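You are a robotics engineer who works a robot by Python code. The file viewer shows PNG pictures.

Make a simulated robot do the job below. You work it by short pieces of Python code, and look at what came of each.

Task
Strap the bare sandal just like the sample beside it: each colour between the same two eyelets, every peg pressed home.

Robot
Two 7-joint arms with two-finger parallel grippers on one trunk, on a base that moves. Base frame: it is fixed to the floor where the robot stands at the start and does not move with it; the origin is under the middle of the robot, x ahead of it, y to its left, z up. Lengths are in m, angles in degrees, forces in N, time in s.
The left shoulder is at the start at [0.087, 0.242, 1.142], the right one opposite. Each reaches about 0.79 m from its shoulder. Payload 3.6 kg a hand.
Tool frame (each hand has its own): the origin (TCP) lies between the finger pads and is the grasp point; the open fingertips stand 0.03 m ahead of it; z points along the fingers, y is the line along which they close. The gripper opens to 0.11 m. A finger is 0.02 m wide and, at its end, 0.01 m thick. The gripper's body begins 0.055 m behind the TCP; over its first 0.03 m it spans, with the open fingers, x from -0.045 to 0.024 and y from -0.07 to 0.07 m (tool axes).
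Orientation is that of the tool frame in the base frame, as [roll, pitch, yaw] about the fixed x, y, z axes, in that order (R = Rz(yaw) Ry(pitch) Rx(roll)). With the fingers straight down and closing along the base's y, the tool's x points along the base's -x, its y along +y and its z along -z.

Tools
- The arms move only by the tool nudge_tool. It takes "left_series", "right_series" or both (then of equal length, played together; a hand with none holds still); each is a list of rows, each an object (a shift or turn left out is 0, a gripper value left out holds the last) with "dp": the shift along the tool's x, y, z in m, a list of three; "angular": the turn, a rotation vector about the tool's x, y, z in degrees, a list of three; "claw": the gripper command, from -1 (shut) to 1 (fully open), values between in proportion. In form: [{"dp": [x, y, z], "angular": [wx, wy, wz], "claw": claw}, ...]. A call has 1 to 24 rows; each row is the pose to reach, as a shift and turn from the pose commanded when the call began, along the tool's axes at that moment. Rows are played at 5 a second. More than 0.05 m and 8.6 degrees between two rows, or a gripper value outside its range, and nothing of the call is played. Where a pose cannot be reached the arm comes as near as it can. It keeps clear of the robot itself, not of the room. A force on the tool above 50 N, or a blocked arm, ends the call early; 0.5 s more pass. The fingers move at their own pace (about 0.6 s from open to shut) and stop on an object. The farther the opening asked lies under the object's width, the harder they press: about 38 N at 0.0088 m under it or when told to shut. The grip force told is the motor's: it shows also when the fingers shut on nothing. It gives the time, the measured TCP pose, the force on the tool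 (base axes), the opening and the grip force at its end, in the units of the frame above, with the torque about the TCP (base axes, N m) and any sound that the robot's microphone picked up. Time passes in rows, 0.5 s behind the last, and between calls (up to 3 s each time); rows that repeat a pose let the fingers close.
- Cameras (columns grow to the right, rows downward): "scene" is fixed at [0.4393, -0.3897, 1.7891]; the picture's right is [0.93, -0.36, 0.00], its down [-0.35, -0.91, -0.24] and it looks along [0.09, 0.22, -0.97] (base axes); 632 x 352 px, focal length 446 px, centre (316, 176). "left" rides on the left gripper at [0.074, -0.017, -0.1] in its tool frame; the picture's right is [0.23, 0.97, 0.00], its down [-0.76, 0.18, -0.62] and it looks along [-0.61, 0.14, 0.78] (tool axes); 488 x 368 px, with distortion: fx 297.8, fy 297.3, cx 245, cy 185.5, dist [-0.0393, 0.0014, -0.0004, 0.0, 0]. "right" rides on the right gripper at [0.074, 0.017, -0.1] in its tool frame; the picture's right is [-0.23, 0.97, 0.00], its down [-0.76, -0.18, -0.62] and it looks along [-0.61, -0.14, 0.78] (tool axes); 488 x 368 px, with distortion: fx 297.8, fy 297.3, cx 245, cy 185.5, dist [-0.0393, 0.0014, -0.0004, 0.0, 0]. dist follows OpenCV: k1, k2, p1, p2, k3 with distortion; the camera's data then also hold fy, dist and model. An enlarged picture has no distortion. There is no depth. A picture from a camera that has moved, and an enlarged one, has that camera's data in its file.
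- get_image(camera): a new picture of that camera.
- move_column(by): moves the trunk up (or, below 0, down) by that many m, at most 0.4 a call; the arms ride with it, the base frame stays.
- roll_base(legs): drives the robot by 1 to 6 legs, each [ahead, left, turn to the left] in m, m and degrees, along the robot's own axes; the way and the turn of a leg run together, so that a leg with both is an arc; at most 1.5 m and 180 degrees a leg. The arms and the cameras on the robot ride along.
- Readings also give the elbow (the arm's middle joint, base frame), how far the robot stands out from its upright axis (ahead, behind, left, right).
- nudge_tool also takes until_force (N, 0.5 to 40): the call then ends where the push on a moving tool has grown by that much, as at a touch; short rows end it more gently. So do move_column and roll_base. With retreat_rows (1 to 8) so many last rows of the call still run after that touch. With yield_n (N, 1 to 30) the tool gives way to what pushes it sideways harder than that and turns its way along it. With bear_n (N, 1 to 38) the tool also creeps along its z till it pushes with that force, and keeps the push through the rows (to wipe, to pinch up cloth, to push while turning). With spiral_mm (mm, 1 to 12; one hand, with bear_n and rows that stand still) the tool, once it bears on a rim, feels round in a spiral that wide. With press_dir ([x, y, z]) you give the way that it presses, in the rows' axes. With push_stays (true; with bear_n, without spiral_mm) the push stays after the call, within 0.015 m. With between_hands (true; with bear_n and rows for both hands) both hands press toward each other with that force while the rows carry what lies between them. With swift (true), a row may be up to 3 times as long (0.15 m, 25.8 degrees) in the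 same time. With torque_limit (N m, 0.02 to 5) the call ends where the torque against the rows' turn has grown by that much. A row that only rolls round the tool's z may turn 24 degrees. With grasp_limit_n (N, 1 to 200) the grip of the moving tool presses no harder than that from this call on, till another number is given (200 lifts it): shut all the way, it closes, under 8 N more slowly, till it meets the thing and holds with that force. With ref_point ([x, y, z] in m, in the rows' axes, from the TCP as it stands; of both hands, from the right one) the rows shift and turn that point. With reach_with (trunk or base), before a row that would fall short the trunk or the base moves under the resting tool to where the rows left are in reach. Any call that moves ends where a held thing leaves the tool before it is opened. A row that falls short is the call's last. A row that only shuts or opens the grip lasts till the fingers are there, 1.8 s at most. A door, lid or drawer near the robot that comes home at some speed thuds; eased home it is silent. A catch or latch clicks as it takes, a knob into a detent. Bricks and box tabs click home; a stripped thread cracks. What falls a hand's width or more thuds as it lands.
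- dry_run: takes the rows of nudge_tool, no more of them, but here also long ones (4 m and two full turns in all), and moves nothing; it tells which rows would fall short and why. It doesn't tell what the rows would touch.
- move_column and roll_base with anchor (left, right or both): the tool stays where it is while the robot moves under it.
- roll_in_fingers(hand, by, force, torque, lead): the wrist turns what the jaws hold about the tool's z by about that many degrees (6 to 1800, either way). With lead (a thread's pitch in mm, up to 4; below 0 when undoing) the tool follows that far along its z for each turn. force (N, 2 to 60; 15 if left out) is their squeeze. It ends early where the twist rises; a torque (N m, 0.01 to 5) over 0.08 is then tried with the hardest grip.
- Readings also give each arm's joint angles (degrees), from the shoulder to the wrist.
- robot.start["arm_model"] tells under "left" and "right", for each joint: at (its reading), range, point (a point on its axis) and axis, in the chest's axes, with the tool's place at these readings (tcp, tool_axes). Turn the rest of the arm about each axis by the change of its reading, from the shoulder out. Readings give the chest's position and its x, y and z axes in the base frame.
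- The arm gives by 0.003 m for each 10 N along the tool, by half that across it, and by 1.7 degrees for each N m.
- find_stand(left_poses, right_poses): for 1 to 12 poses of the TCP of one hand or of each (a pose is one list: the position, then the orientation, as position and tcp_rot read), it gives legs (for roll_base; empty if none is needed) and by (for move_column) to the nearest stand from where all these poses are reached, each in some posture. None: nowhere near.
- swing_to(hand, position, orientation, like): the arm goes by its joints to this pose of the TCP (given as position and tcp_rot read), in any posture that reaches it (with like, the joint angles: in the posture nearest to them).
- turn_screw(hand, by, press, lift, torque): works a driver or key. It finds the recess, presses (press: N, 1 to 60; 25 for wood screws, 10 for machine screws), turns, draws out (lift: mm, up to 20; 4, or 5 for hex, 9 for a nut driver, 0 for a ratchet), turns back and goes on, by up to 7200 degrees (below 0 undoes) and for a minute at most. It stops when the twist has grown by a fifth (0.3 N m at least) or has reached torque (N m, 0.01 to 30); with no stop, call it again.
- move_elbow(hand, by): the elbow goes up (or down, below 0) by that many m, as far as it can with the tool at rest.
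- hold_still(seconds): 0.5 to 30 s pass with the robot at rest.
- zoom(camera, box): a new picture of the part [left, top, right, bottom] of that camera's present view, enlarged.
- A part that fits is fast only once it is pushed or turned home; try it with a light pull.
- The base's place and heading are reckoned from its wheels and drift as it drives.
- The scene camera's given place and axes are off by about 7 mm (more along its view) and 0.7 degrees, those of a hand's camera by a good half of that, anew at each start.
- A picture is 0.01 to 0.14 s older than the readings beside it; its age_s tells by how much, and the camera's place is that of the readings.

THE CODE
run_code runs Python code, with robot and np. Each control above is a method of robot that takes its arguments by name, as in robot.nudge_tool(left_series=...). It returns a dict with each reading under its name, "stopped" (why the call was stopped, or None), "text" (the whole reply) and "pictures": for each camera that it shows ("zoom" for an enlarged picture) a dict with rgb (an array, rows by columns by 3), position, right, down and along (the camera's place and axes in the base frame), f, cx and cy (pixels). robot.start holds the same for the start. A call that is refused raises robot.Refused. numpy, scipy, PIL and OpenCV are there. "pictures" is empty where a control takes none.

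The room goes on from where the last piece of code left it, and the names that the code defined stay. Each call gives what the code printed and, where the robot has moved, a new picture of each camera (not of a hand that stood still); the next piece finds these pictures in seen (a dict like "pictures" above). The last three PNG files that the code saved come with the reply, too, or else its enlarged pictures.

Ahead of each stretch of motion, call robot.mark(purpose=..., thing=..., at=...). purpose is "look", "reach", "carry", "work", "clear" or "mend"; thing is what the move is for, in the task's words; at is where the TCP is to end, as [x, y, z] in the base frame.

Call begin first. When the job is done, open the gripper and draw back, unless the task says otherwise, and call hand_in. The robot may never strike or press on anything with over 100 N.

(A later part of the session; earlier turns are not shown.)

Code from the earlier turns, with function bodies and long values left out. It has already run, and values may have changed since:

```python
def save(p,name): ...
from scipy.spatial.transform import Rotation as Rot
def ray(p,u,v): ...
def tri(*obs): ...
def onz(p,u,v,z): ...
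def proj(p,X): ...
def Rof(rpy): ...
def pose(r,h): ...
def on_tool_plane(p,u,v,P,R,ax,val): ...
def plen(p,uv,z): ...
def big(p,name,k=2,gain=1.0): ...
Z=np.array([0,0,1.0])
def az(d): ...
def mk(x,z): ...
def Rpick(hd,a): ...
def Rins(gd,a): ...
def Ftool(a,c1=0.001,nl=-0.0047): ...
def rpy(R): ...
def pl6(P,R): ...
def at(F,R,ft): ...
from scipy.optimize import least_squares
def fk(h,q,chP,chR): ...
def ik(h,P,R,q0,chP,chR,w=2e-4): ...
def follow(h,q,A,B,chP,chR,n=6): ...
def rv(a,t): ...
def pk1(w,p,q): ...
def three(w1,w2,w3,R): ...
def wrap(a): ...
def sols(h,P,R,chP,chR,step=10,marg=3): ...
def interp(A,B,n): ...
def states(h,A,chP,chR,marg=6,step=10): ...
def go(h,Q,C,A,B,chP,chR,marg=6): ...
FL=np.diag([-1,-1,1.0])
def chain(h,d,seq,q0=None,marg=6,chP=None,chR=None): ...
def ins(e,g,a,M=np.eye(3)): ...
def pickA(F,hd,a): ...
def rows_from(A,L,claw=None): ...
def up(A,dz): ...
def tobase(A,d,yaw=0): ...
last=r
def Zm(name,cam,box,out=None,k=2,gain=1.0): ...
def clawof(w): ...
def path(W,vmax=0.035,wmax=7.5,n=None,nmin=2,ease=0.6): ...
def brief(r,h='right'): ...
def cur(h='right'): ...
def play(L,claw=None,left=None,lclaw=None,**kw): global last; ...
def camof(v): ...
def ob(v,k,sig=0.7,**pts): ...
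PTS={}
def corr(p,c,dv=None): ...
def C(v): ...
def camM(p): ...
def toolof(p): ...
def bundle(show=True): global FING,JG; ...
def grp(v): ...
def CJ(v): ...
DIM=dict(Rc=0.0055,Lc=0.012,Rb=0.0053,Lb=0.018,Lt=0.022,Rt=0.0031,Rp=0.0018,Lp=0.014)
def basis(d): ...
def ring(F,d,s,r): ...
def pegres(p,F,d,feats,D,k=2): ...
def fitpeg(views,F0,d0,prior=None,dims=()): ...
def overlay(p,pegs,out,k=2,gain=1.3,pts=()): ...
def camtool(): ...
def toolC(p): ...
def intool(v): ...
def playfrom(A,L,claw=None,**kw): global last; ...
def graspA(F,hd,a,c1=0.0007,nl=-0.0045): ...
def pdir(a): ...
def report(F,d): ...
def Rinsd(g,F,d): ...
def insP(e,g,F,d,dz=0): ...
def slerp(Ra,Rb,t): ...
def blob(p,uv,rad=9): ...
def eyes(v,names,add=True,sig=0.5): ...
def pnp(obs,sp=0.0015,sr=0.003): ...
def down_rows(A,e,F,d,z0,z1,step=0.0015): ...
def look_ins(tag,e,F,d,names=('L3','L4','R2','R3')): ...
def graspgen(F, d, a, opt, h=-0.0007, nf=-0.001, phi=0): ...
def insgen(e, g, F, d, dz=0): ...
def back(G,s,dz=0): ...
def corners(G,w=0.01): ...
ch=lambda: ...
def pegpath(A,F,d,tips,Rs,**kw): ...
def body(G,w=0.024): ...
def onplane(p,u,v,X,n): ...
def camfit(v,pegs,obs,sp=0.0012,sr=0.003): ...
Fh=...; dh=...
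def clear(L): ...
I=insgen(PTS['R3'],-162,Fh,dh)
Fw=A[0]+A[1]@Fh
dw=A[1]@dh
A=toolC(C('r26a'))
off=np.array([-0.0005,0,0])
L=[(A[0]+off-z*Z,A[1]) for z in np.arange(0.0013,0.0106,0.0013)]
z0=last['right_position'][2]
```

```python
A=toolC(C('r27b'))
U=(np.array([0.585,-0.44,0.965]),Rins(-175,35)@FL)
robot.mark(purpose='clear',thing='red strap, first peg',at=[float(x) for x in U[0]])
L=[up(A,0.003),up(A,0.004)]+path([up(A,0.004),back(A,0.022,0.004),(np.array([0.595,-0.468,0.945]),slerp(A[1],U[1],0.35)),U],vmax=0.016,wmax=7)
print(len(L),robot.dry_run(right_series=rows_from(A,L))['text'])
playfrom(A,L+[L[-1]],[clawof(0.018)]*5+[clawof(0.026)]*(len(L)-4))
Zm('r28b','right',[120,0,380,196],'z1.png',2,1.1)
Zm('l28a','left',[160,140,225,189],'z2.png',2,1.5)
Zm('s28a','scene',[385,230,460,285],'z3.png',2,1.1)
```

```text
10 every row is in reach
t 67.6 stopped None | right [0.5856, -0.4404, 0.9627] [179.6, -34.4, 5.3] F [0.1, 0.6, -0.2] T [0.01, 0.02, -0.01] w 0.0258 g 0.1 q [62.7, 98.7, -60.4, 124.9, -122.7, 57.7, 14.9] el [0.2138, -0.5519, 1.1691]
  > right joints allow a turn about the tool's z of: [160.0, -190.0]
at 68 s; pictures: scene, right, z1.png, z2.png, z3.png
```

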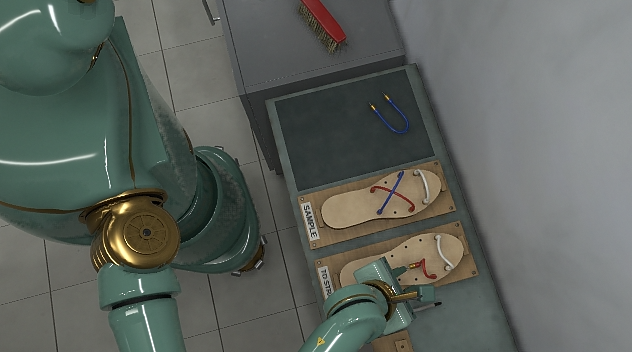

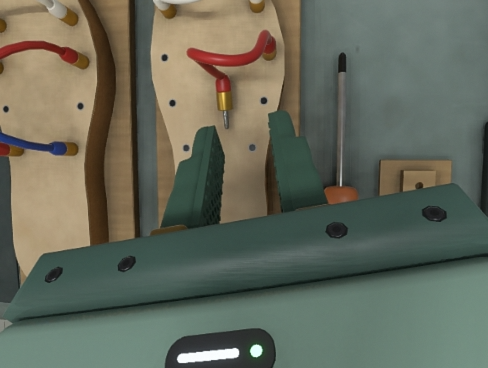

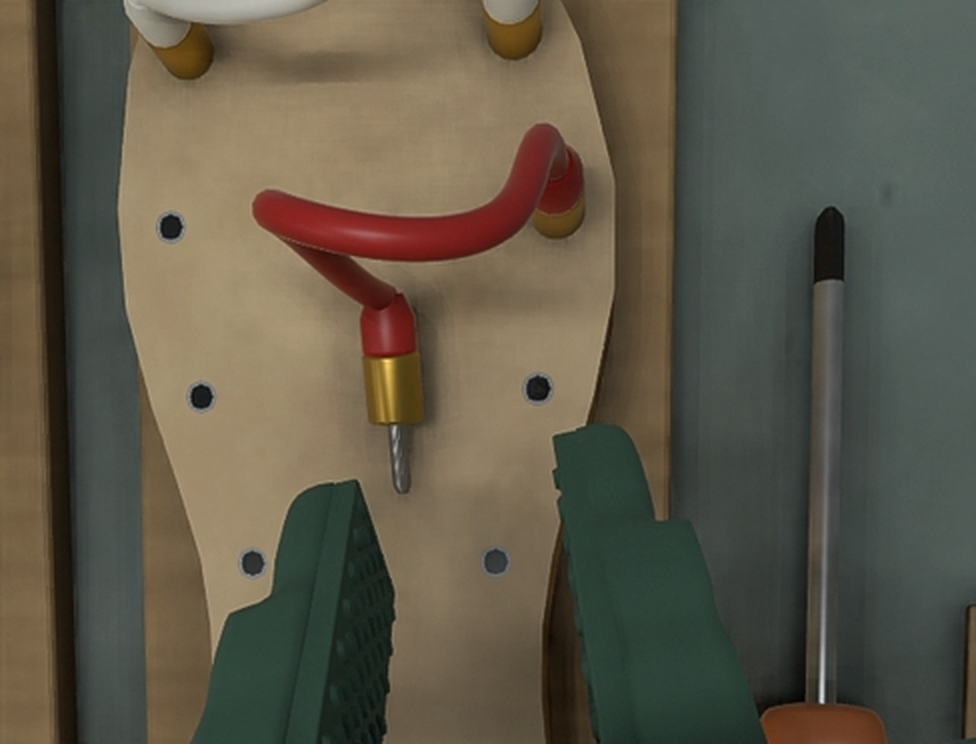

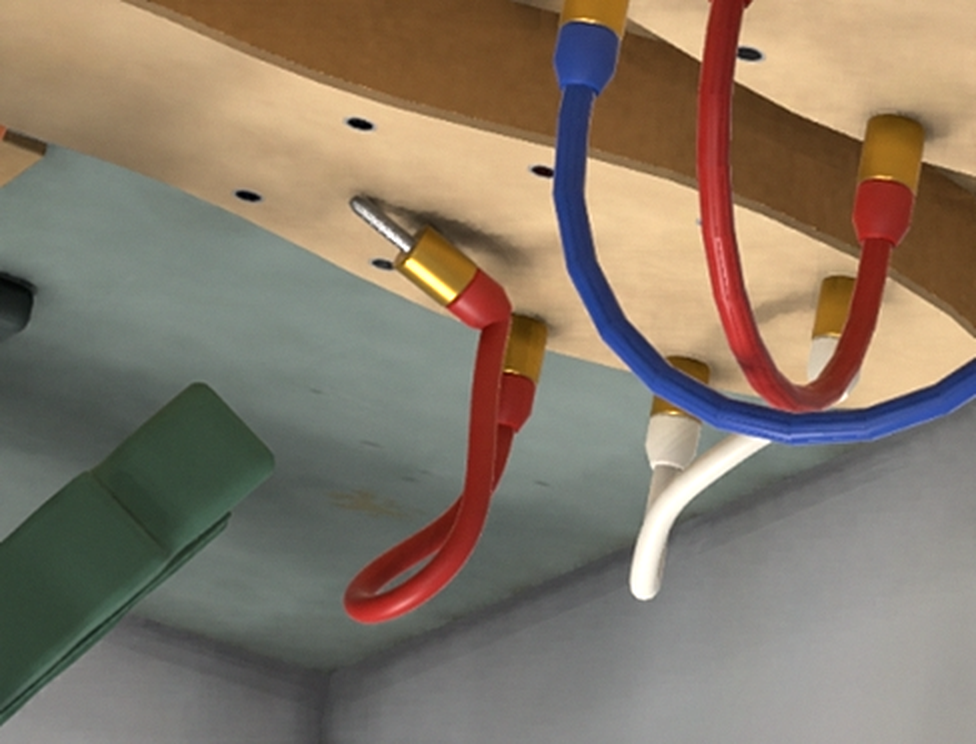

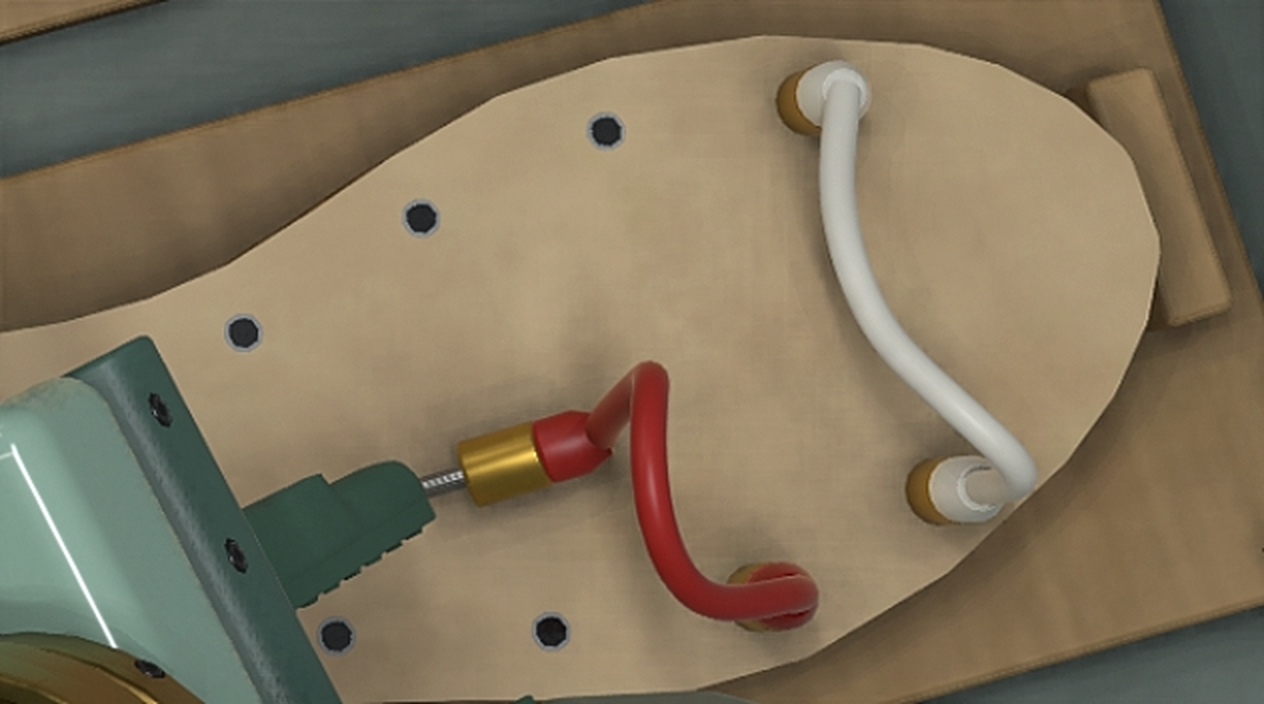

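```python
ob('r28b',2,0.5,L3=(171,227),L2=(202,397),L1=(253,563),R2=(538,388),R1=(496,562));ob('l28a',2,0.6,L1=(360,124),R1=(247,196))
bundle(False)
fr=dict(cs=[(364,365),(368,415),(420,365),(424,415)],r1=[(390,356)],r0=[(395,425)],tip=[(403,493)],ps=[(390,450),(411,450)],bs=[(360,330),(415,325)])
fl=dict(cs=[(410,279),(440,303),(440,238),(470,263)],tip=[(350,198)],ax=[(380,226)],r1=[(462,291)])
fs=dict(cs=[(480,437),(525,425),(495,502),(545,487)],r1=[(536,457)],r0=[(464,476)],ax=[(440,484)])
F2,d2,_=fitpeg([(CJ('r28b'),fr,1.5e-4),(CJ('l28a'),fl,2e-4),(CJ('s28a'),fs,3e-4)],np.array([0.625,-0.425,0.894]),[-0.88,0,-0.47])
from scipy.interpolate import CubicSpline
def dpoly(q,poly):
    a=poly[:-1];b=poly[1:];t=np.clip(((q-a)*(b-a)).sum(1)/((b-a)**2).sum(1),0,1);return np.linalg.norm(a+t[:,None]*(b-a)-q,axis=1).min()
def fitcurve(views,init):
    init=np.array(init);n=len(init);ts=np.linspace(0,1,40)
    def cv_(x): return CubicSpline(np.linspace(0,1,n),np.vstack([init[0],x.reshape(-1,3),init[-1]]))(ts)
    def f(x):
        X=cv_(x);r=[]
        for p,pl_ in views:
            Q=np.array([proj(p,y)*2 for y in X]);sc_=np.linalg.norm(X[0]-p['position'])/p['f']/2
            r+=[dpoly(np.array(q,float),Q)*sc_/5e-4 for q in pl_]
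        ds=np.linalg.norm(np.diff(X,axis=0),axis=1);return np.r_[r,(ds-ds.mean())/0.002,np.diff(X,2,axis=0).ravel()/0.002]
    s=least_squares(f,init[1:-1].ravel(),x_scale=1e-3,max_nfev=30);X=cv_(s.x);print('len',np.linalg.norm(np.diff(X,axis=0),axis=1).sum().round(3),'cost',round(s.cost,1));return X
b2=F2-d2*0.0217;b1=PTS['R3']+0.0217*Z
SR=fitcurve([(CJ('r28b'),[(385,297),(340,268),(295,243),(266,207),(320,226),(400,239),(470,230),(515,195),(540,138)]),(CJ('l28a'),[(492,340),(484,450),(470,530),(435,585),(375,610),(357,597),(400,562),(460,515),(497,460)]),(CJ('s28a'),[(605,430),(630,392),(651,377),(649,450),(662,540),(700,595),(750,602),(803,595)])],
 [b2,b2+[0,0.003,0.02],b2+[-0.004,0.008,0.04],b2+[-0.015,0.01,0.058],b2+[-0.014,-0.008,0.058],b1+[-0.012,0.008,0.04],b1+[0,0,0.02],b1])
print((SR[::3]-[0,0,0.887]).round(3))
def dbox(X,G,lo,hi):
    Y=(X-G[0])@G[1];return np.linalg.norm(np.maximum(0,np.maximum(np.array(lo)-Y,Y-np.array(hi))),axis=1)
def dgrip(X,G,w):
    ds=[dbox(X,G,(-.025,-.048,-.085),(.025,.048,-.051)),dbox(X,G,(-.046,-.022,-.14),(-.02,.022,-.072))]
    for s in(1,-1):
        for z0,z1,t in((0.012,0.031,0.011),(-0.02,0.012,0.016),(-0.051,-0.02,0.02)):
            y=sorted((s*w/2,s*(w/2+t)));ds.append(dbox(X,G,(-.0105,y[0],z0),(.0105,y[1],z1)))
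    return np.min(ds,axis=0)
for a in(50,60,66,72,78):
  for phi in(-30,-15,0,15,30):
    G=graspgen(F2,d2,a,'A',nf=0.001,phi=phi);print(a,phi,'strap',((dgrip(SR[3:],G,0.02).min()-0.0026)*1e3).round(1),'low',((corners(G,0.02)[:,2].min()-0.887)*1e3).round(1),G[1][:,2].round(2),end=' | ')
  print()
```

```text
F [ 0.6251 -0.4212  0.8927] d [-0.9524  0.0644 -0.2979] az 176.1 el -17.3 sd mm [0.19 0.1  0.16] deg [0.6 0.8] rms [0.33, 0.62, 0.19] {}
len 0.163 cost 93.8
[[ 0.646 -0.423  0.012]
 [ 0.646 -0.427  0.03 ]
 [ 0.648 -0.421  0.04 ]
 [ 0.65  -0.411  0.047]
 [ 0.647 -0.404  0.054]
 [ 0.641 -0.407  0.061]
 [ 0.636 -0.42   0.066]
 [ 0.635 -0.437  0.068]
 [ 0.64  -0.448  0.068]
 [ 0.646 -0.451  0.064]
 [ 0.653 -0.452  0.058]
 [ 0.657 -0.452  0.049]
 [ 0.66  -0.453  0.037]
 [ 0.661 -0.454  0.022]]
50 -30 strap -2.6 low -8.8 [-0.39  0.41 -0.82] | 50 -15 strap -2.6 low -5.4 [-0.38  0.22 -0.9 ] | 50 0 strap -2.6 low -0.8 [-0.38  0.03 -0.92] | 50 15 strap -1.4 low -5.4 [-0.41 -0.17 -0.9 ] | 50 30 strap -2.6 low -8.8 [-0.44 -0.35 -0.82] | 
60 -30 strap -2.6 low -5.9 [-0.22  0.45 -0.86] | 60 -15 strap -2.6 low -2.1 [-0.21  0.24 -0.95] | 60 0 strap -2.6 low 2.5 [-0.22  0.01 -0.98] | 60 15 strap -2.6 low -2.1 [-0.24 -0.21 -0.95] | 60 30 strap -2.6 low -5.9 [-0.28 -0.41 -0.86] | 
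66 -30 strap -2.6 low -4.0 [-0.12  0.47 -0.88] | 66 -15 strap -2.6 low -0.1 [-0.11  0.24 -0.96] | 66 0 strap -2.6 low 4.6 [-0.12  0.01 -0.99] | 66 15 strap -2.6 low -0.1 [-0.14 -0.23 -0.96] | 66 30 strap -2.6 low -4.0 [-0.18 -0.45 -0.88] | 
72 -30 strap -2.6 low -2.8 [-0.02  0.48 -0.88] | 72 -15 strap -2.6 low 1.9 [-0.    0.25 -0.97] | 72 0 strap -2.6 low 6.7 [-0.01  0.   -1.  ] | 72 15 strap -2.6 low 1.9 [-0.04 -0.24 -0.97] | 72 30 strap -2.6 low -2.8 [-0.08 -0.47 -0.88] | 
78 -30 strap -2.6 low -2.8 [ 0.09  0.48 -0.87] | 78 -15 strap -2.6 low 1.9 [ 0.1   0.25 -0.96] | 78 0 strap -2.6 low 6.9 [ 0.09 -0.01 -1.  ] | 78 15 strap -2.6 low 1.9 [ 0.07 -0.26 -0.96] | 78 30 strap -2.6 low -2.8 [ 0.02 -0.49 -0.87] |
at 68 s; pictures: none, as the robot has not moved
```

```python
print(JG['l28']*1e3,JG['r28']*1e3)
overlay(CJ('r28b'),[(F2,d2)],'z1.png',gain=1.1,pts=SR);overlay(CJ('l28a'),[(F2,d2)],'z2.png',gain=1.4,pts=list(SR)+[PTS['L1'],PTS['R2']]);overlay(CJ('s28a'),[(F2,d2)],'z3.png',gain=1.1,pts=SR)
```

```text
[ 0.1841 -0.5065  0.0156  0.9451  0.4704  0.2152] [ 0.1273  0.3434  0.367  -0.2232  0.0362  0.4622]
at 68 s; pictures: z1.png, z2.png, z3.png
```

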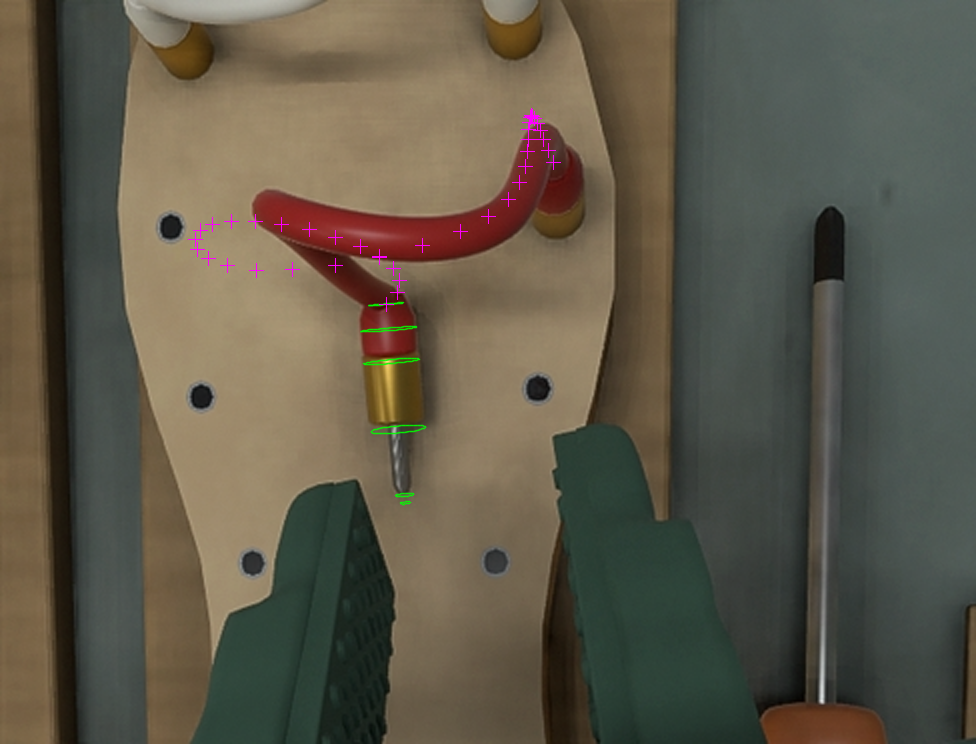

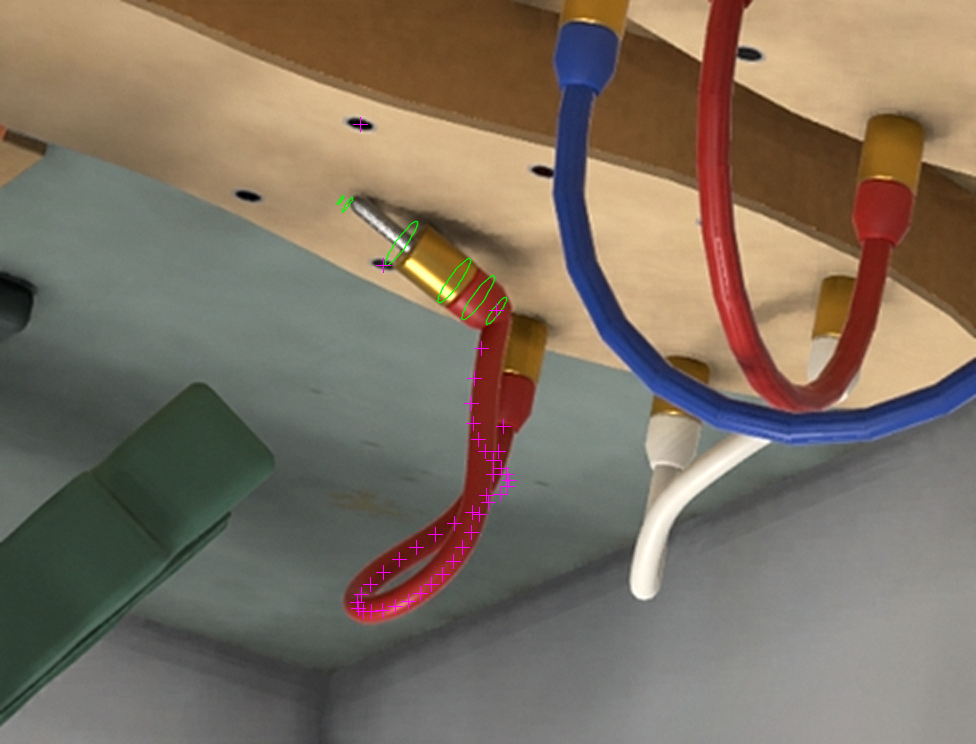

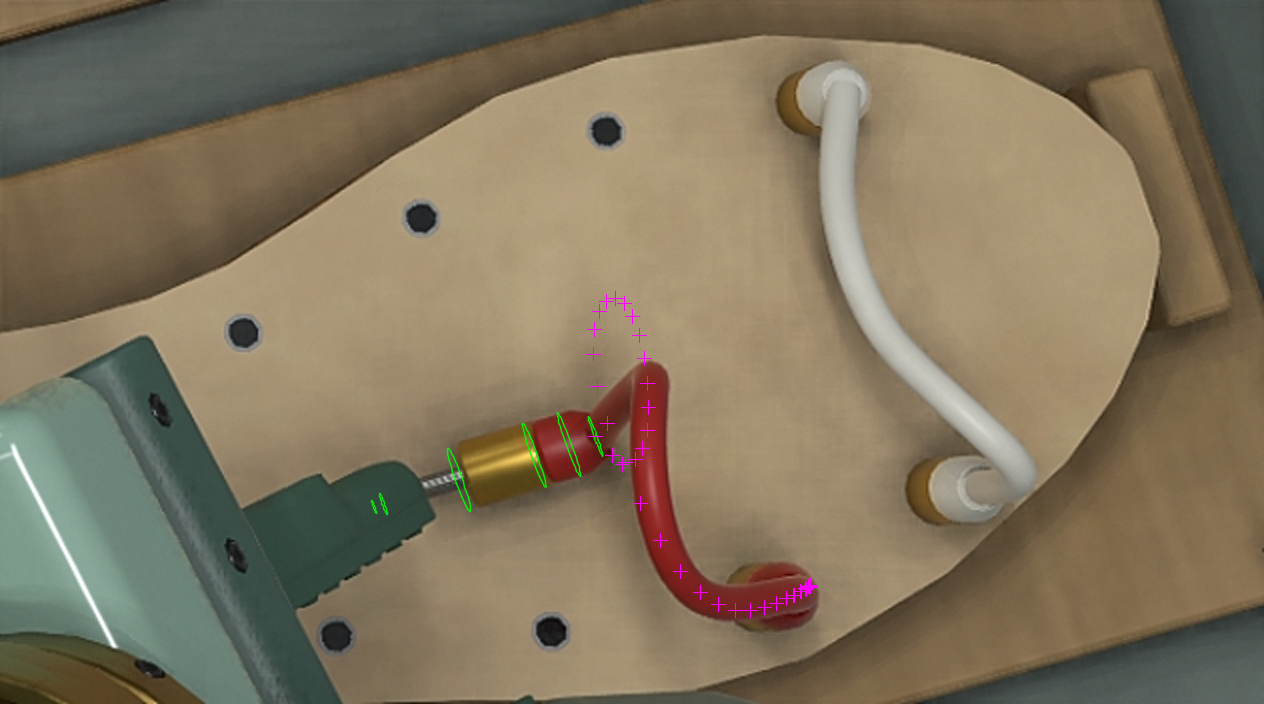

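```python
pR,pL,pS=CJ('r28b'),CJ('l28a'),CJ('s28a')
t_=tri((pR,403/2,493/2),(pL,351/2,199/2),(CJ('s27a'),383/2,499/2));j_=tri((pR,390/2,354/2),(pL,463/2,291/2),(pS,541/2,455/2));print(t_,j_)
d0=t_[0]-j_[0];print(np.linalg.norm(d0));d0/=np.linalg.norm(d0)
fr=dict(cs=[(364,365),(368,415),(420,365),(424,415)],tip=[(403,493)],ps=[(390,450),(411,450)])
fl=dict(cs=[(410,279),(440,303),(440,238),(470,263)],tip=[(350,198)],ax=[(380,226)]);fs=dict(cs=[(480,437),(525,425),(495,502),(545,487)],tip=[(381,499)],ax=[(440,484)])
F2,d2,_=fitpeg([(pR,fr,1.5e-4),(pL,fl,2e-4),(CJ('s27a'),fs,3e-4)],j_[0]+d0*0.012,d0,prior=lambda F,d:(F-d*0.012-j_[0])@d/0.0003)
def fitcurve(views,init):
    init=np.array(init);n=len(init);ts=np.linspace(0,1,36)
    def cv_(x): return CubicSpline(np.linspace(0,1,n),np.vstack([init[0],x.reshape(-1,3),init[-1]]))(ts)
    def f(x):
        X=cv_(x);r=[]
        for p,pl_ in views:
            Q=np.array([proj(p,y)*2 for y in X]);sc_=np.linalg.norm(X[0]-p['position'])/p['f']/2;poly=np.vstack([Q[0],np.array(pl_,float),Q[-1]])
            r+=[dpoly(np.array(q,float),Q)*sc_/7e-4 for q in pl_]+[dpoly(q,poly)*sc_/1e-3 for q in Q[1:-1:2]]
        ds=np.linalg.norm(np.diff(X,axis=0),axis=1);return np.r_[r,(ds-ds.mean())/0.002,np.diff(X,2,axis=0).ravel()/0.0015]
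    s=least_squares(f,init[1:-1].ravel(),x_scale=1e-3,max_nfev=30);X=cv_(s.x);print('len',np.linalg.norm(np.diff(X,axis=0),axis=1).sum().round(3),'cost',round(s.cost,1));return X
b2=F2-d2*0.0217
SR=fitcurve([(pR,[(385,297),(340,268),(295,243),(266,207),(320,226),(400,239),(470,230),(515,195),(540,138)]),(pL,[(492,340),(484,450),(470,530),(435,585),(375,610),(357,597),(400,562),(460,515),(497,460)]),(pS,[(605,430),(630,392),(651,377),(649,450),(662,540),(700,595),(750,602),(803,595)])],
 [b2,b2+[0.002,0.003,0.018],b2+[0.002,0.006,0.036],b2+[-0.003,0.005,0.053],b2+[-0.011,-0.01,0.057],b1+[-0.018,0.008,0.038],b1+[-0.002,0,0.02],b1])
print((SR[::3]-[0,0,0.887]).round(3))
overlay(pR,[(F2,d2)],'z1.png',gain=1.1,pts=SR);overlay(pL,[(F2,d2)],'z2.png',gain=1.4,pts=SR)
for a in(35,45,55,62,68,74,80):
  for phi in(-15,0,15):
    G=graspgen(F2,d2,a,'A',nf=0.0,phi=phi);print(a,phi,'strap',((dgrip(SR[3:],G,0.02).min()-0.0026)*1e3).round(1),'low',((corners(G,0.02)[:,2].min()-0.887)*1e3).round(1),G[1][:,2].round(2),end=' | ')
  print()
```

```text
(array([ 0.6141, -0.42  ,  0.888 ]), [0.0001, 0.0, 0.0001]) (array([ 0.6378, -0.4221,  0.8976]), [0.0003, 0.0009, 0.0005])
0.025727651895102913
F [ 0.6268 -0.4213  0.893 ] d [-0.9381  0.077  -0.3376] az 175.3 el -19.7 sd mm [0.18 0.09 0.2 ] deg [1.3 1.3] rms [0.2, 0.31, 0.15] {}
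len 0.141 cost 12.5
[[ 0.647 -0.423  0.013]
 [ 0.646 -0.421  0.026]
 [ 0.647 -0.418  0.039]
 [ 0.647 -0.416  0.052]
 [ 0.645 -0.416  0.064]
 [ 0.641 -0.421  0.071]
 [ 0.636 -0.431  0.072]
 [ 0.636 -0.441  0.068]
 [ 0.641 -0.447  0.061]
 [ 0.649 -0.451  0.052]
 [ 0.656 -0.453  0.042]
 [ 0.661 -0.454  0.03 ]]
35 -15 strap -2.6 low -9.6 [-0.57  0.2  -0.8 ] | 35 0 strap -1.3 low -5.3 [-0.58  0.05 -0.82] | 35 15 strap 2.8 low -9.6 [-0.59 -0.1  -0.8 ] | 
45 -15 strap -2.6 low -6.7 [-0.42  0.22 -0.88] | 45 0 strap -2.6 low -2.3 [-0.43  0.03 -0.9 ] | 45 15 strap 3.8 low -6.7 [-0.45 -0.15 -0.88] | 
55 -15 strap -2.6 low -3.5 [-0.25  0.23 -0.94] | 55 0 strap -2.6 low 1.0 [-0.26  0.02 -0.96] | 55 15 strap -1.1 low -3.5 [-0.29 -0.19 -0.94] | 
62 -15 strap -2.6 low -1.2 [-0.13  0.24 -0.96] | 62 0 strap -2.6 low 3.4 [-0.14  0.01 -0.99] | 62 15 strap -2.6 low -1.2 [-0.17 -0.22 -0.96] | 
68 -15 strap -2.6 low 0.8 [-0.03  0.24 -0.97] | 68 0 strap -2.6 low 5.5 [-0.04  0.   -1.  ] | 68 15 strap -2.6 low 0.8 [-0.07 -0.24 -0.97] | 
74 -15 strap -2.6 low 1.4 [ 0.07  0.24 -0.97] | 74 0 strap -2.6 low 6.3 [ 0.06 -0.01 -1.  ] | 74 15 strap -2.6 low 1.4 [ 0.03 -0.25 -0.97] | 
80 -15 strap -1.4 low 1.4 [ 0.18  0.24 -0.95] | 80 0 strap -2.6 low 6.3 [ 0.17 -0.01 -0.99] | 80 15 strap -2.1 low 1.4 [ 0.14 -0.27 -0.95] |
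at 68 s; pictures: z1.png, z2.png
```

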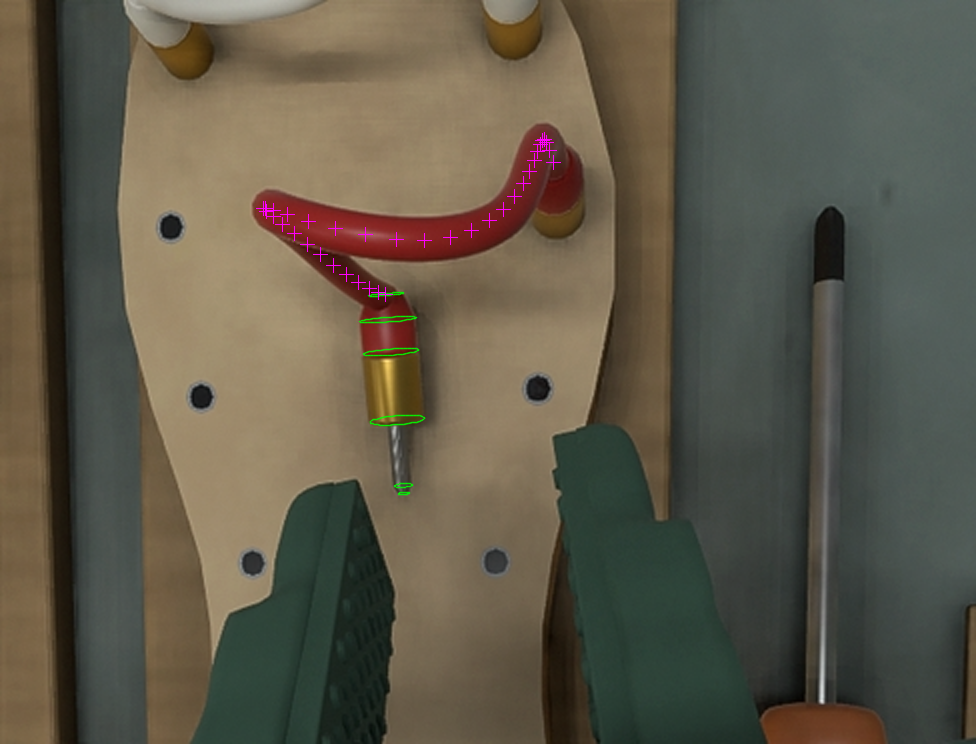

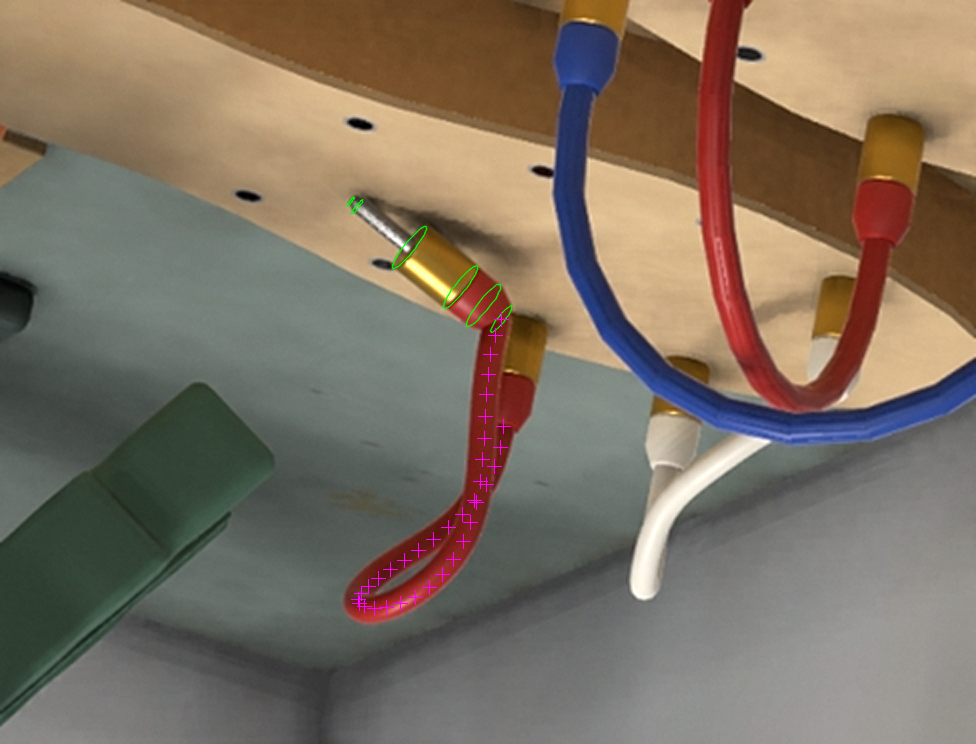

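```python
d2=(t_[0]+0.0003*Z-j_[0]);d2/=np.linalg.norm(d2);F2=j_[0]+d2*0.0119;print(F2,d2)
A=toolC(pR);G=graspgen(F2,d2,66,'A',h=-0.001,nf=-0.002);print('low',corners(G,0.022)[:,2].min()-0.887)
tipc=np.array([0,0,0.03]);T0=A[0]+A[1]@tipc;T1=G[0]+G[1]@tipc;hdir=np.r_[d2[:2],0]/np.linalg.norm(d2[:2])
W=[(T0,A[1]),(T1+hdir*0.026+0.016*Z,slerp(A[1],G[1],0.4)),(T1+hdir*0.006+0.005*Z,slerp(A[1],G[1],0.72)),(T1+0.003*Z,G[1])]
L=[(P-R@tipc,R) for P,R in path(W,vmax=0.012,wmax=5)]
print(len(L),[round((corners(X,0.022)[:,2].min()-0.887)*1e3) for X in L],[round((dgrip(SR,X,0.022).min()-0.0026)*1e3) for X in L]);print(robot.dry_run(right_series=rows_from(A,L))['text'])
robot.mark(purpose='reach',thing='red strap, second peg',at=[float(x) for x in G[0]])
playfrom(A,L+[L[-1]],[clawof(0.022)]*(len(L)+1))
Zm('r29b','right',[130,60,350,226],'z1.png',2,1.3)
Zm('l29a','left',[160,135,225,184],'z2.png',2,1.5)
```

```text
[ 0.6268 -0.4211  0.8933] [-0.9281  0.0842 -0.3626]
low 0.0038571165522881534
9 [39, 31, 22, 16, 10, 8, 7, 7, 7] [26, 29, 27, 21, 12, -1, -3, -3, -3]
every row is in reach
t 69.8 stopped None | right [0.6395, -0.4237, 0.924] [-179.7, 3.1, -4.9] F [0.5, 0.7, 1.4] T [-0.02, -0.03, 0.01] w 0.0221 g 0.0 q [80.4, 64.8, -68.5, 90.0, -136.4, 117.8, -11.1] el [0.374, -0.5114, 1.1019]
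  > right joints allow a turn about the tool's z of: [200.0, -170.0]
at 70 s; pictures: scene, right, z1.png, z2.png
```

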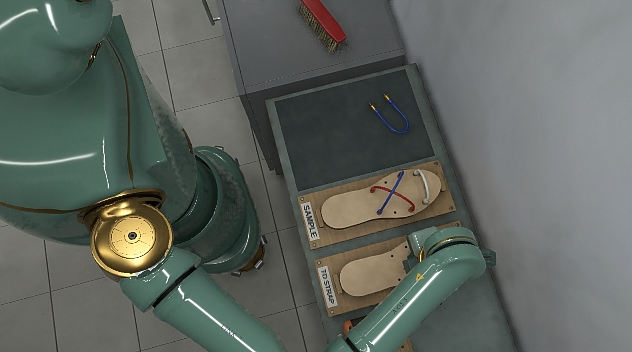

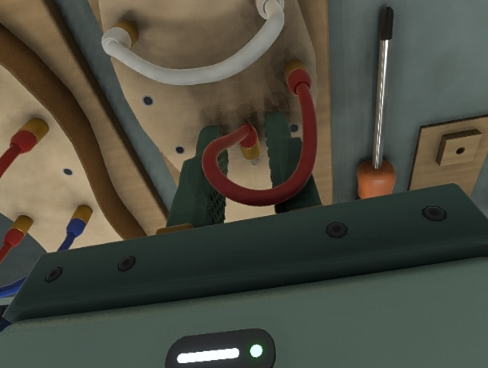

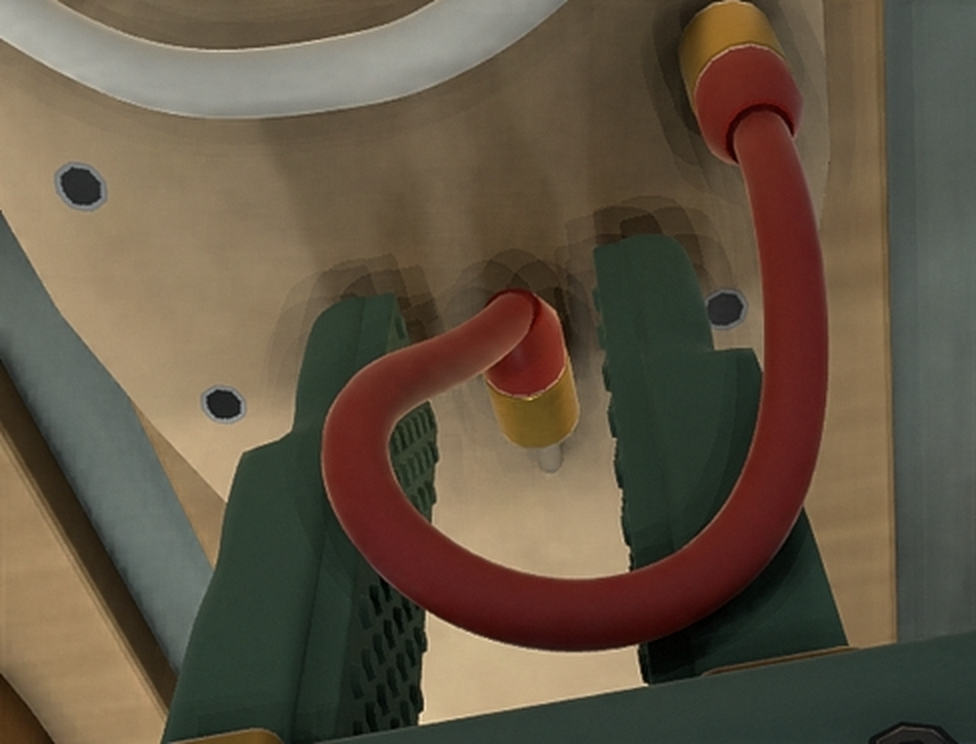

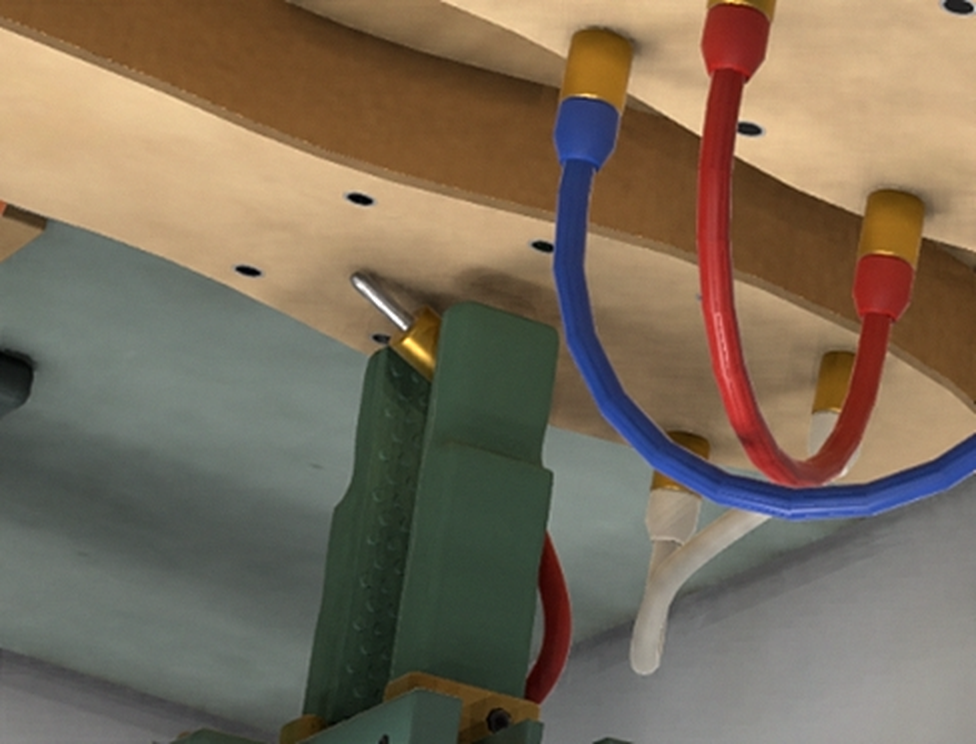

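```python
ob('r29b',2,0.5,L3=(81,186),L2=(223,404),R2=(726,309));ob('l29a',2,0.6,L1=(360,199),R1=(248,271));Zm('r29c','right',[30,140,112,202]);eyes('r29c',['sR2'])
bundle(False)
fr=dict(cs=[(492,395),(504,432),(572,370),(579,415)],r1=[(530,398),(555,385),(503,393)],r0=[(540,448),(565,438),(515,441)],tip=[(552,473)],ax=[(549,458)])
fl=dict(cs=[(400,354),(422,372),(432,312)],tip=[(353,275)],ax=[(382,302),(400,319)])
F2,d2,_=fitpeg([(CJ('r29b'),fr,1.5e-4),(CJ('l29a'),fl,2e-4)],F2,[-0.9,0.08,-0.43],prior=lambda F,d:((F+d*0.0125)[2]-0.887-0.0016)/0.0005)
overlay(CJ('r29b'),[(F2,d2)],'z1.png');overlay(CJ('l29a'),[(F2,d2)],'z2.png')
A=toolC(CJ('r29b'));aa=np.degrees(np.arccos(A[1][:,2]@d2));print('a',aa)
G=graspgen(F2,d2,aa,'A',h=-0.001,nf=-0.001);print(G[0]-A[0],np.degrees(Rot.from_matrix(A[1].T@G[1]).as_rotvec()),'low',corners(G,0.01)[:,2].min()-0.887)
```

```text
sR2 [227.5 191. ] off mm [-1.   0.4] size mm [6.3 4.6]
F [ 0.6269 -0.4222  0.8935] d [-0.9068  0.1432 -0.3965] az 171.0 el -23.4 sd mm [0.14 0.08 0.15] deg [0.5 0.5] rms [0.1, 0.24] {}
a 63.49251644613921
[ 0.0005 -0.0019 -0.0003] [-0.1053 -0.0036  3.9864] low 0.004905418322870614
at 72 s; pictures: z1.png, z2.png
```

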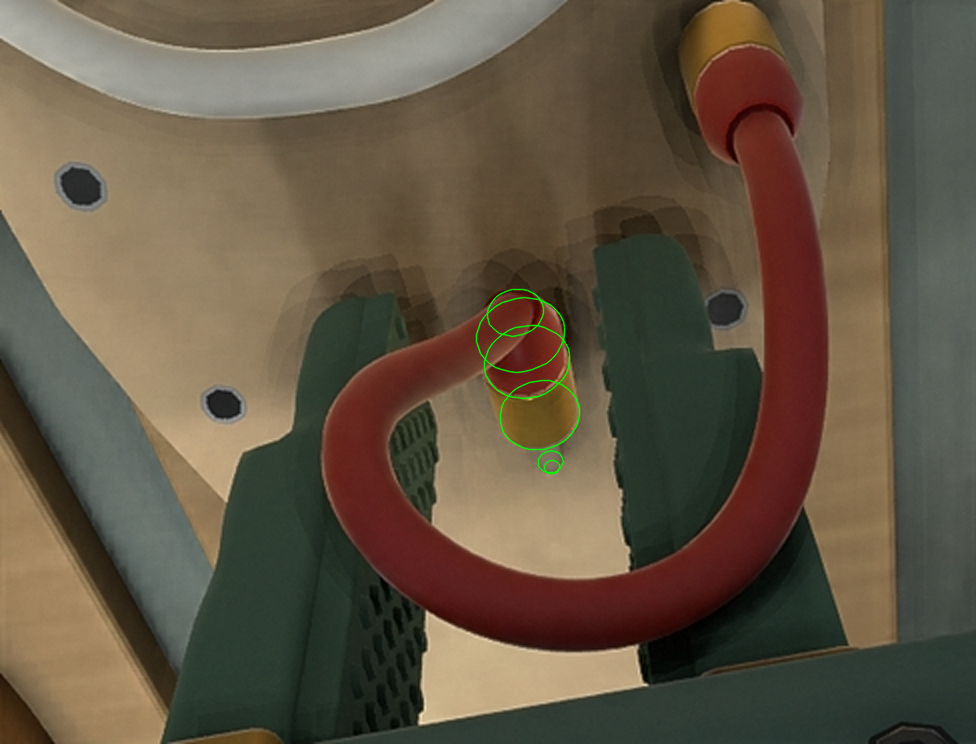

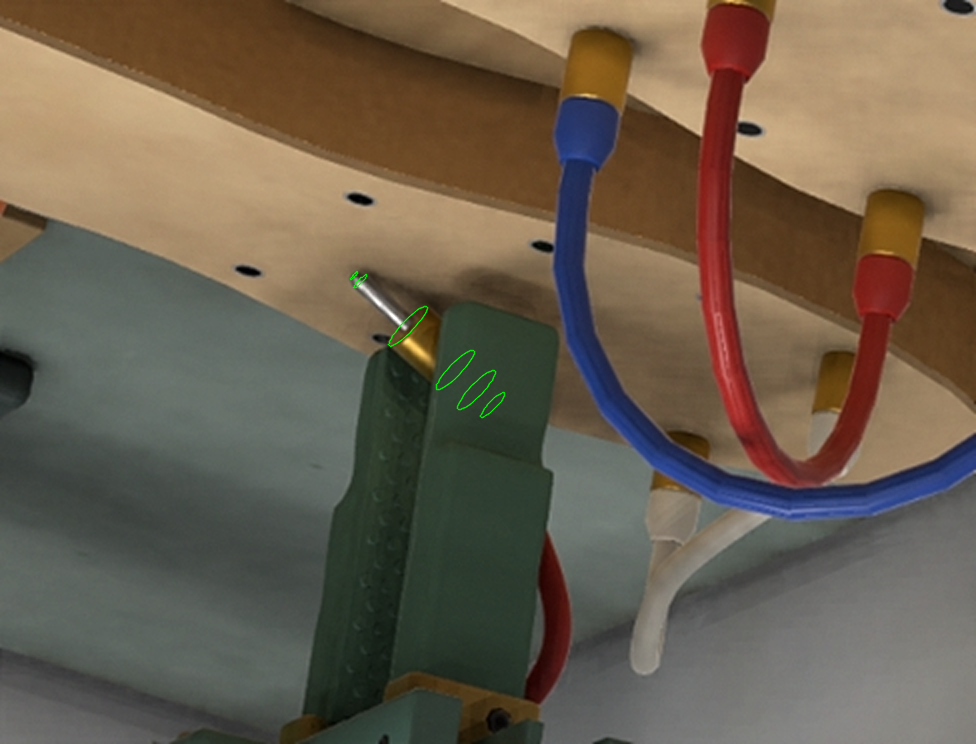

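```python
G=(A[0]+np.array([0.001,-0.0015,-0.001]),A[1])
playfrom(A,[G]*4,[clawof(0.016),-1,-1,-1])
Zm('r30b','right',[130,60,350,226]);Zm('r30a','right',[195,100,305,183],'z1.png',2,1.5)
Zm('l30a','left',[160,135,225,184],'z2.png',2,1.5)
eyes('r30b',['L3','L2','R2'],add=True)
```

```text
t 72.9 stopped None | right [0.6403, -0.4257, 0.9235] [-179.8, 2.9, -4.9] F [0.3, 0.3, 0.5] T [-0.01, -0.05, -0.06] w 0.0094 g 38.1 q [80.5, 64.7, -68.6, 89.4, -136.4, 117.6, -11.5] el [0.374, -0.5114, 1.1019]
  > right joints allow a turn about the tool's z of: [200.0, -170.0]
L3 [ 34.3 103.4] off mm [-0.2 -1. ] size mm [5.3 4.8]
L2 [105.8 210.5] off mm [-0.1 -1. ] size mm [4.8 4. ]
R2 [354.2 163.7] off mm [ 0.  -0.9] size mm [4.6 4.3]
at 73 s; pictures: scene, right, z1.png, z2.png
```

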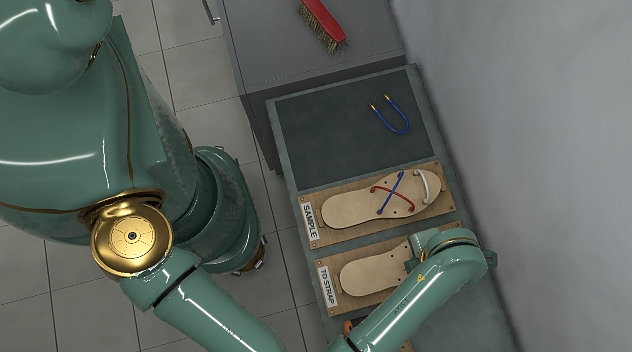

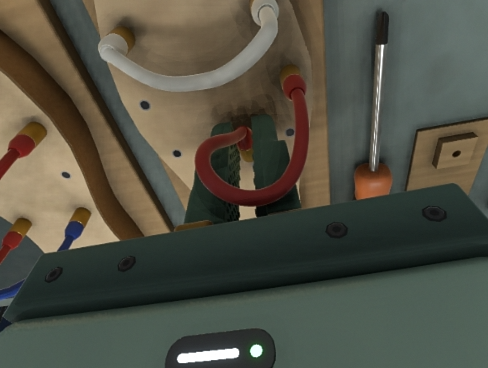

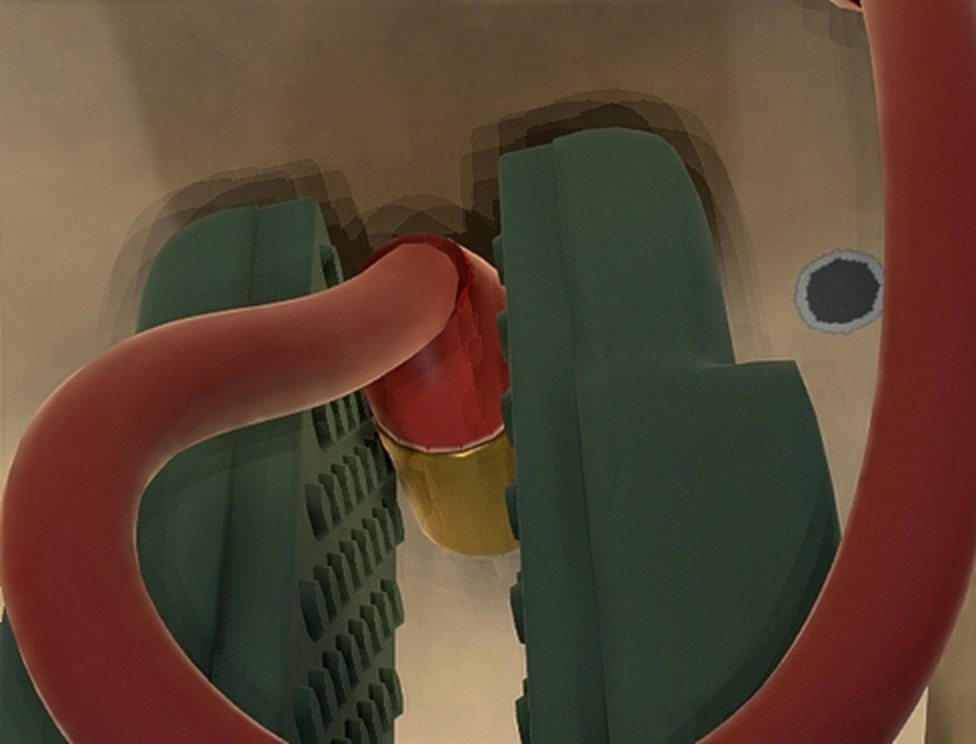

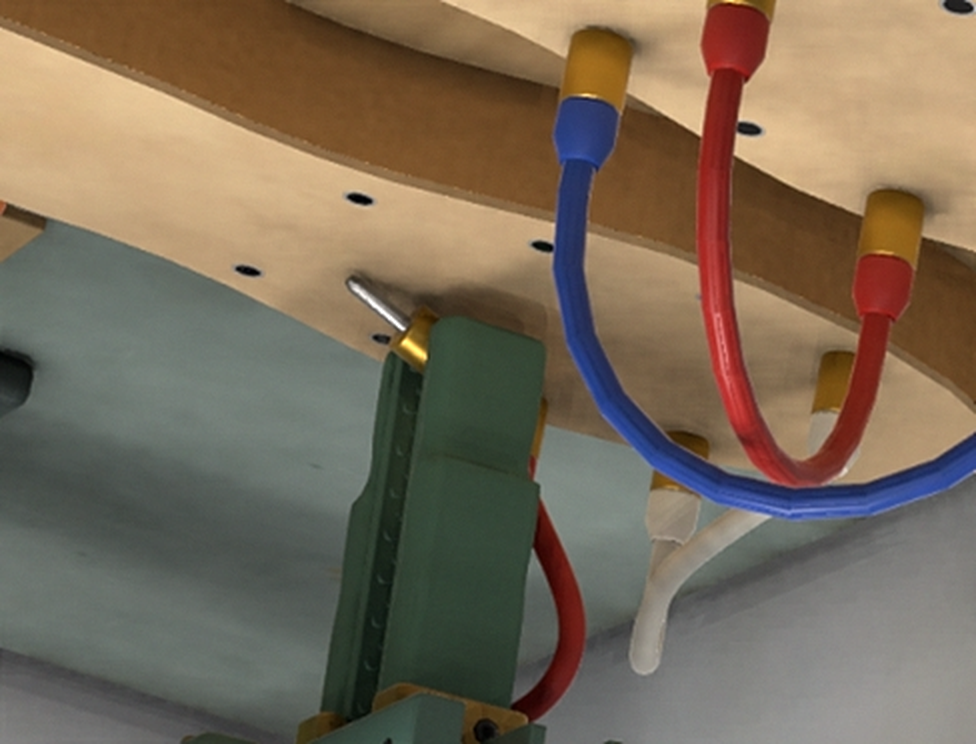

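```python
ob('l30a',2,0.6,L1=(360,199),R1=(248,271));bundle(False)
A=toolC(CJ('r30b'))
fr=dict(cs=[(385,450),(418,525)],r1=[(445,451),(490,438),(400,442)],r0=[(480,555),(445,547),(510,551)],r3=[(430,236),(469,265)])
fl=dict(cs=[(400,355),(415,367),(430,313)],tip=[(347,279)],ax=[(375,302),(398,321)])
F2,d2,_=fitpeg([(CJ('r30a'),fr,1.5e-4),(CJ('l30a'),fl,2e-4)],F2,d2,prior=lambda F,d:np.r_[(A[1].T@(F-A[0]))[1]/0.0003,(A[1].T@d)[1]/0.01])
Fh=A[1].T@(F2-A[0]);dh=A[1].T@d2;report(Fh,dh);overlay(intool('r30a'),[(Fh,dh)],'z1.png',gain=1.5)
I=insgen(PTS['L1'],-172,Fh,dh);tip0=F2+d2*DIM['Lp'];e=PTS['L1']
L=pegpath(A,Fh,dh,[tip0+[-0.002,0.002,0.007],(tip0+e)/2+0.010*Z,e+0.004*Z],[slerp(A[1],I[1],0.08),slerp(A[1],I[1],0.55),I[1]],vmax=0.012,wmax=7)
top=PTS['R3']+0.022*Z
print(len(L),[round(min(v[:,2].min() for v in body(X,0.01).values())-e[2],3) for X in L],np.linalg.norm(L[-1][0]+L[-1][1]@(Fh-dh*0.022)-top));print({k:round(v[:,2].min()-0.887,3) for k,v in body(I,0.01).items()})
t=robot.dry_run(right_series=rows_from(A,L+[I]))['text'];print(t)
if t.startswith('every'):
    robot.mark(purpose='carry',thing='red strap, second peg to the first left eyelet',at=[float(x) for x in I[0]])
    playfrom(A,L+[L[-1]])
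    Zm('r31b','right',[30,20,380,256],'z2.png',2,1.1);Zm('l31a','left',[160,135,205,169],'z3.png',2,1.5)
```

```text
F [ 0.6272 -0.4236  0.8931] d [-0.93    0.0797 -0.3588] az 175.1 el -21.0 sd mm [0.17 0.1  0.16] deg [0.5 0.5] rms [0.07, 0.18] {}
a 65.9  side tilt 0.2 | +x corner h -20.1 n -8.9 | -x corner h -2.3 n -1.0
12 [np.float64(0.01), np.float64(0.014), np.float64(0.016), np.float64(0.018), np.float64(0.02), np.float64(0.021), np.float64(0.023), np.float64(0.023), np.float64(0.022), np.float64(0.021), np.float64(0.02), np.float64(0.019)] 0.08840590227678657
{'fing': np.float64(0.002), 'rail': np.float64(0.021), 'box': np.float64(0.011), 'cam': np.float64(0.121), 'wrist': np.float64(0.043)}
every row is in reach
t 76.3 stopped None | right [0.5817, -0.3919, 0.9291] [179.8, -65.8, 8.0] F [0.6, -0.4, -0.1] T [0.0, 0.03, -0.01] w 0.0094 g 37.9 q [-22.2, 45.9, 24.8, 133.4, -152.1, 44.6, 2.5] el [0.1287, -0.4762, 0.958]
  > right joints allow a turn about the tool's z of: [230.0, -200.0]
at 76 s; pictures: scene, right, z1.png, z2.png, z3.png
```

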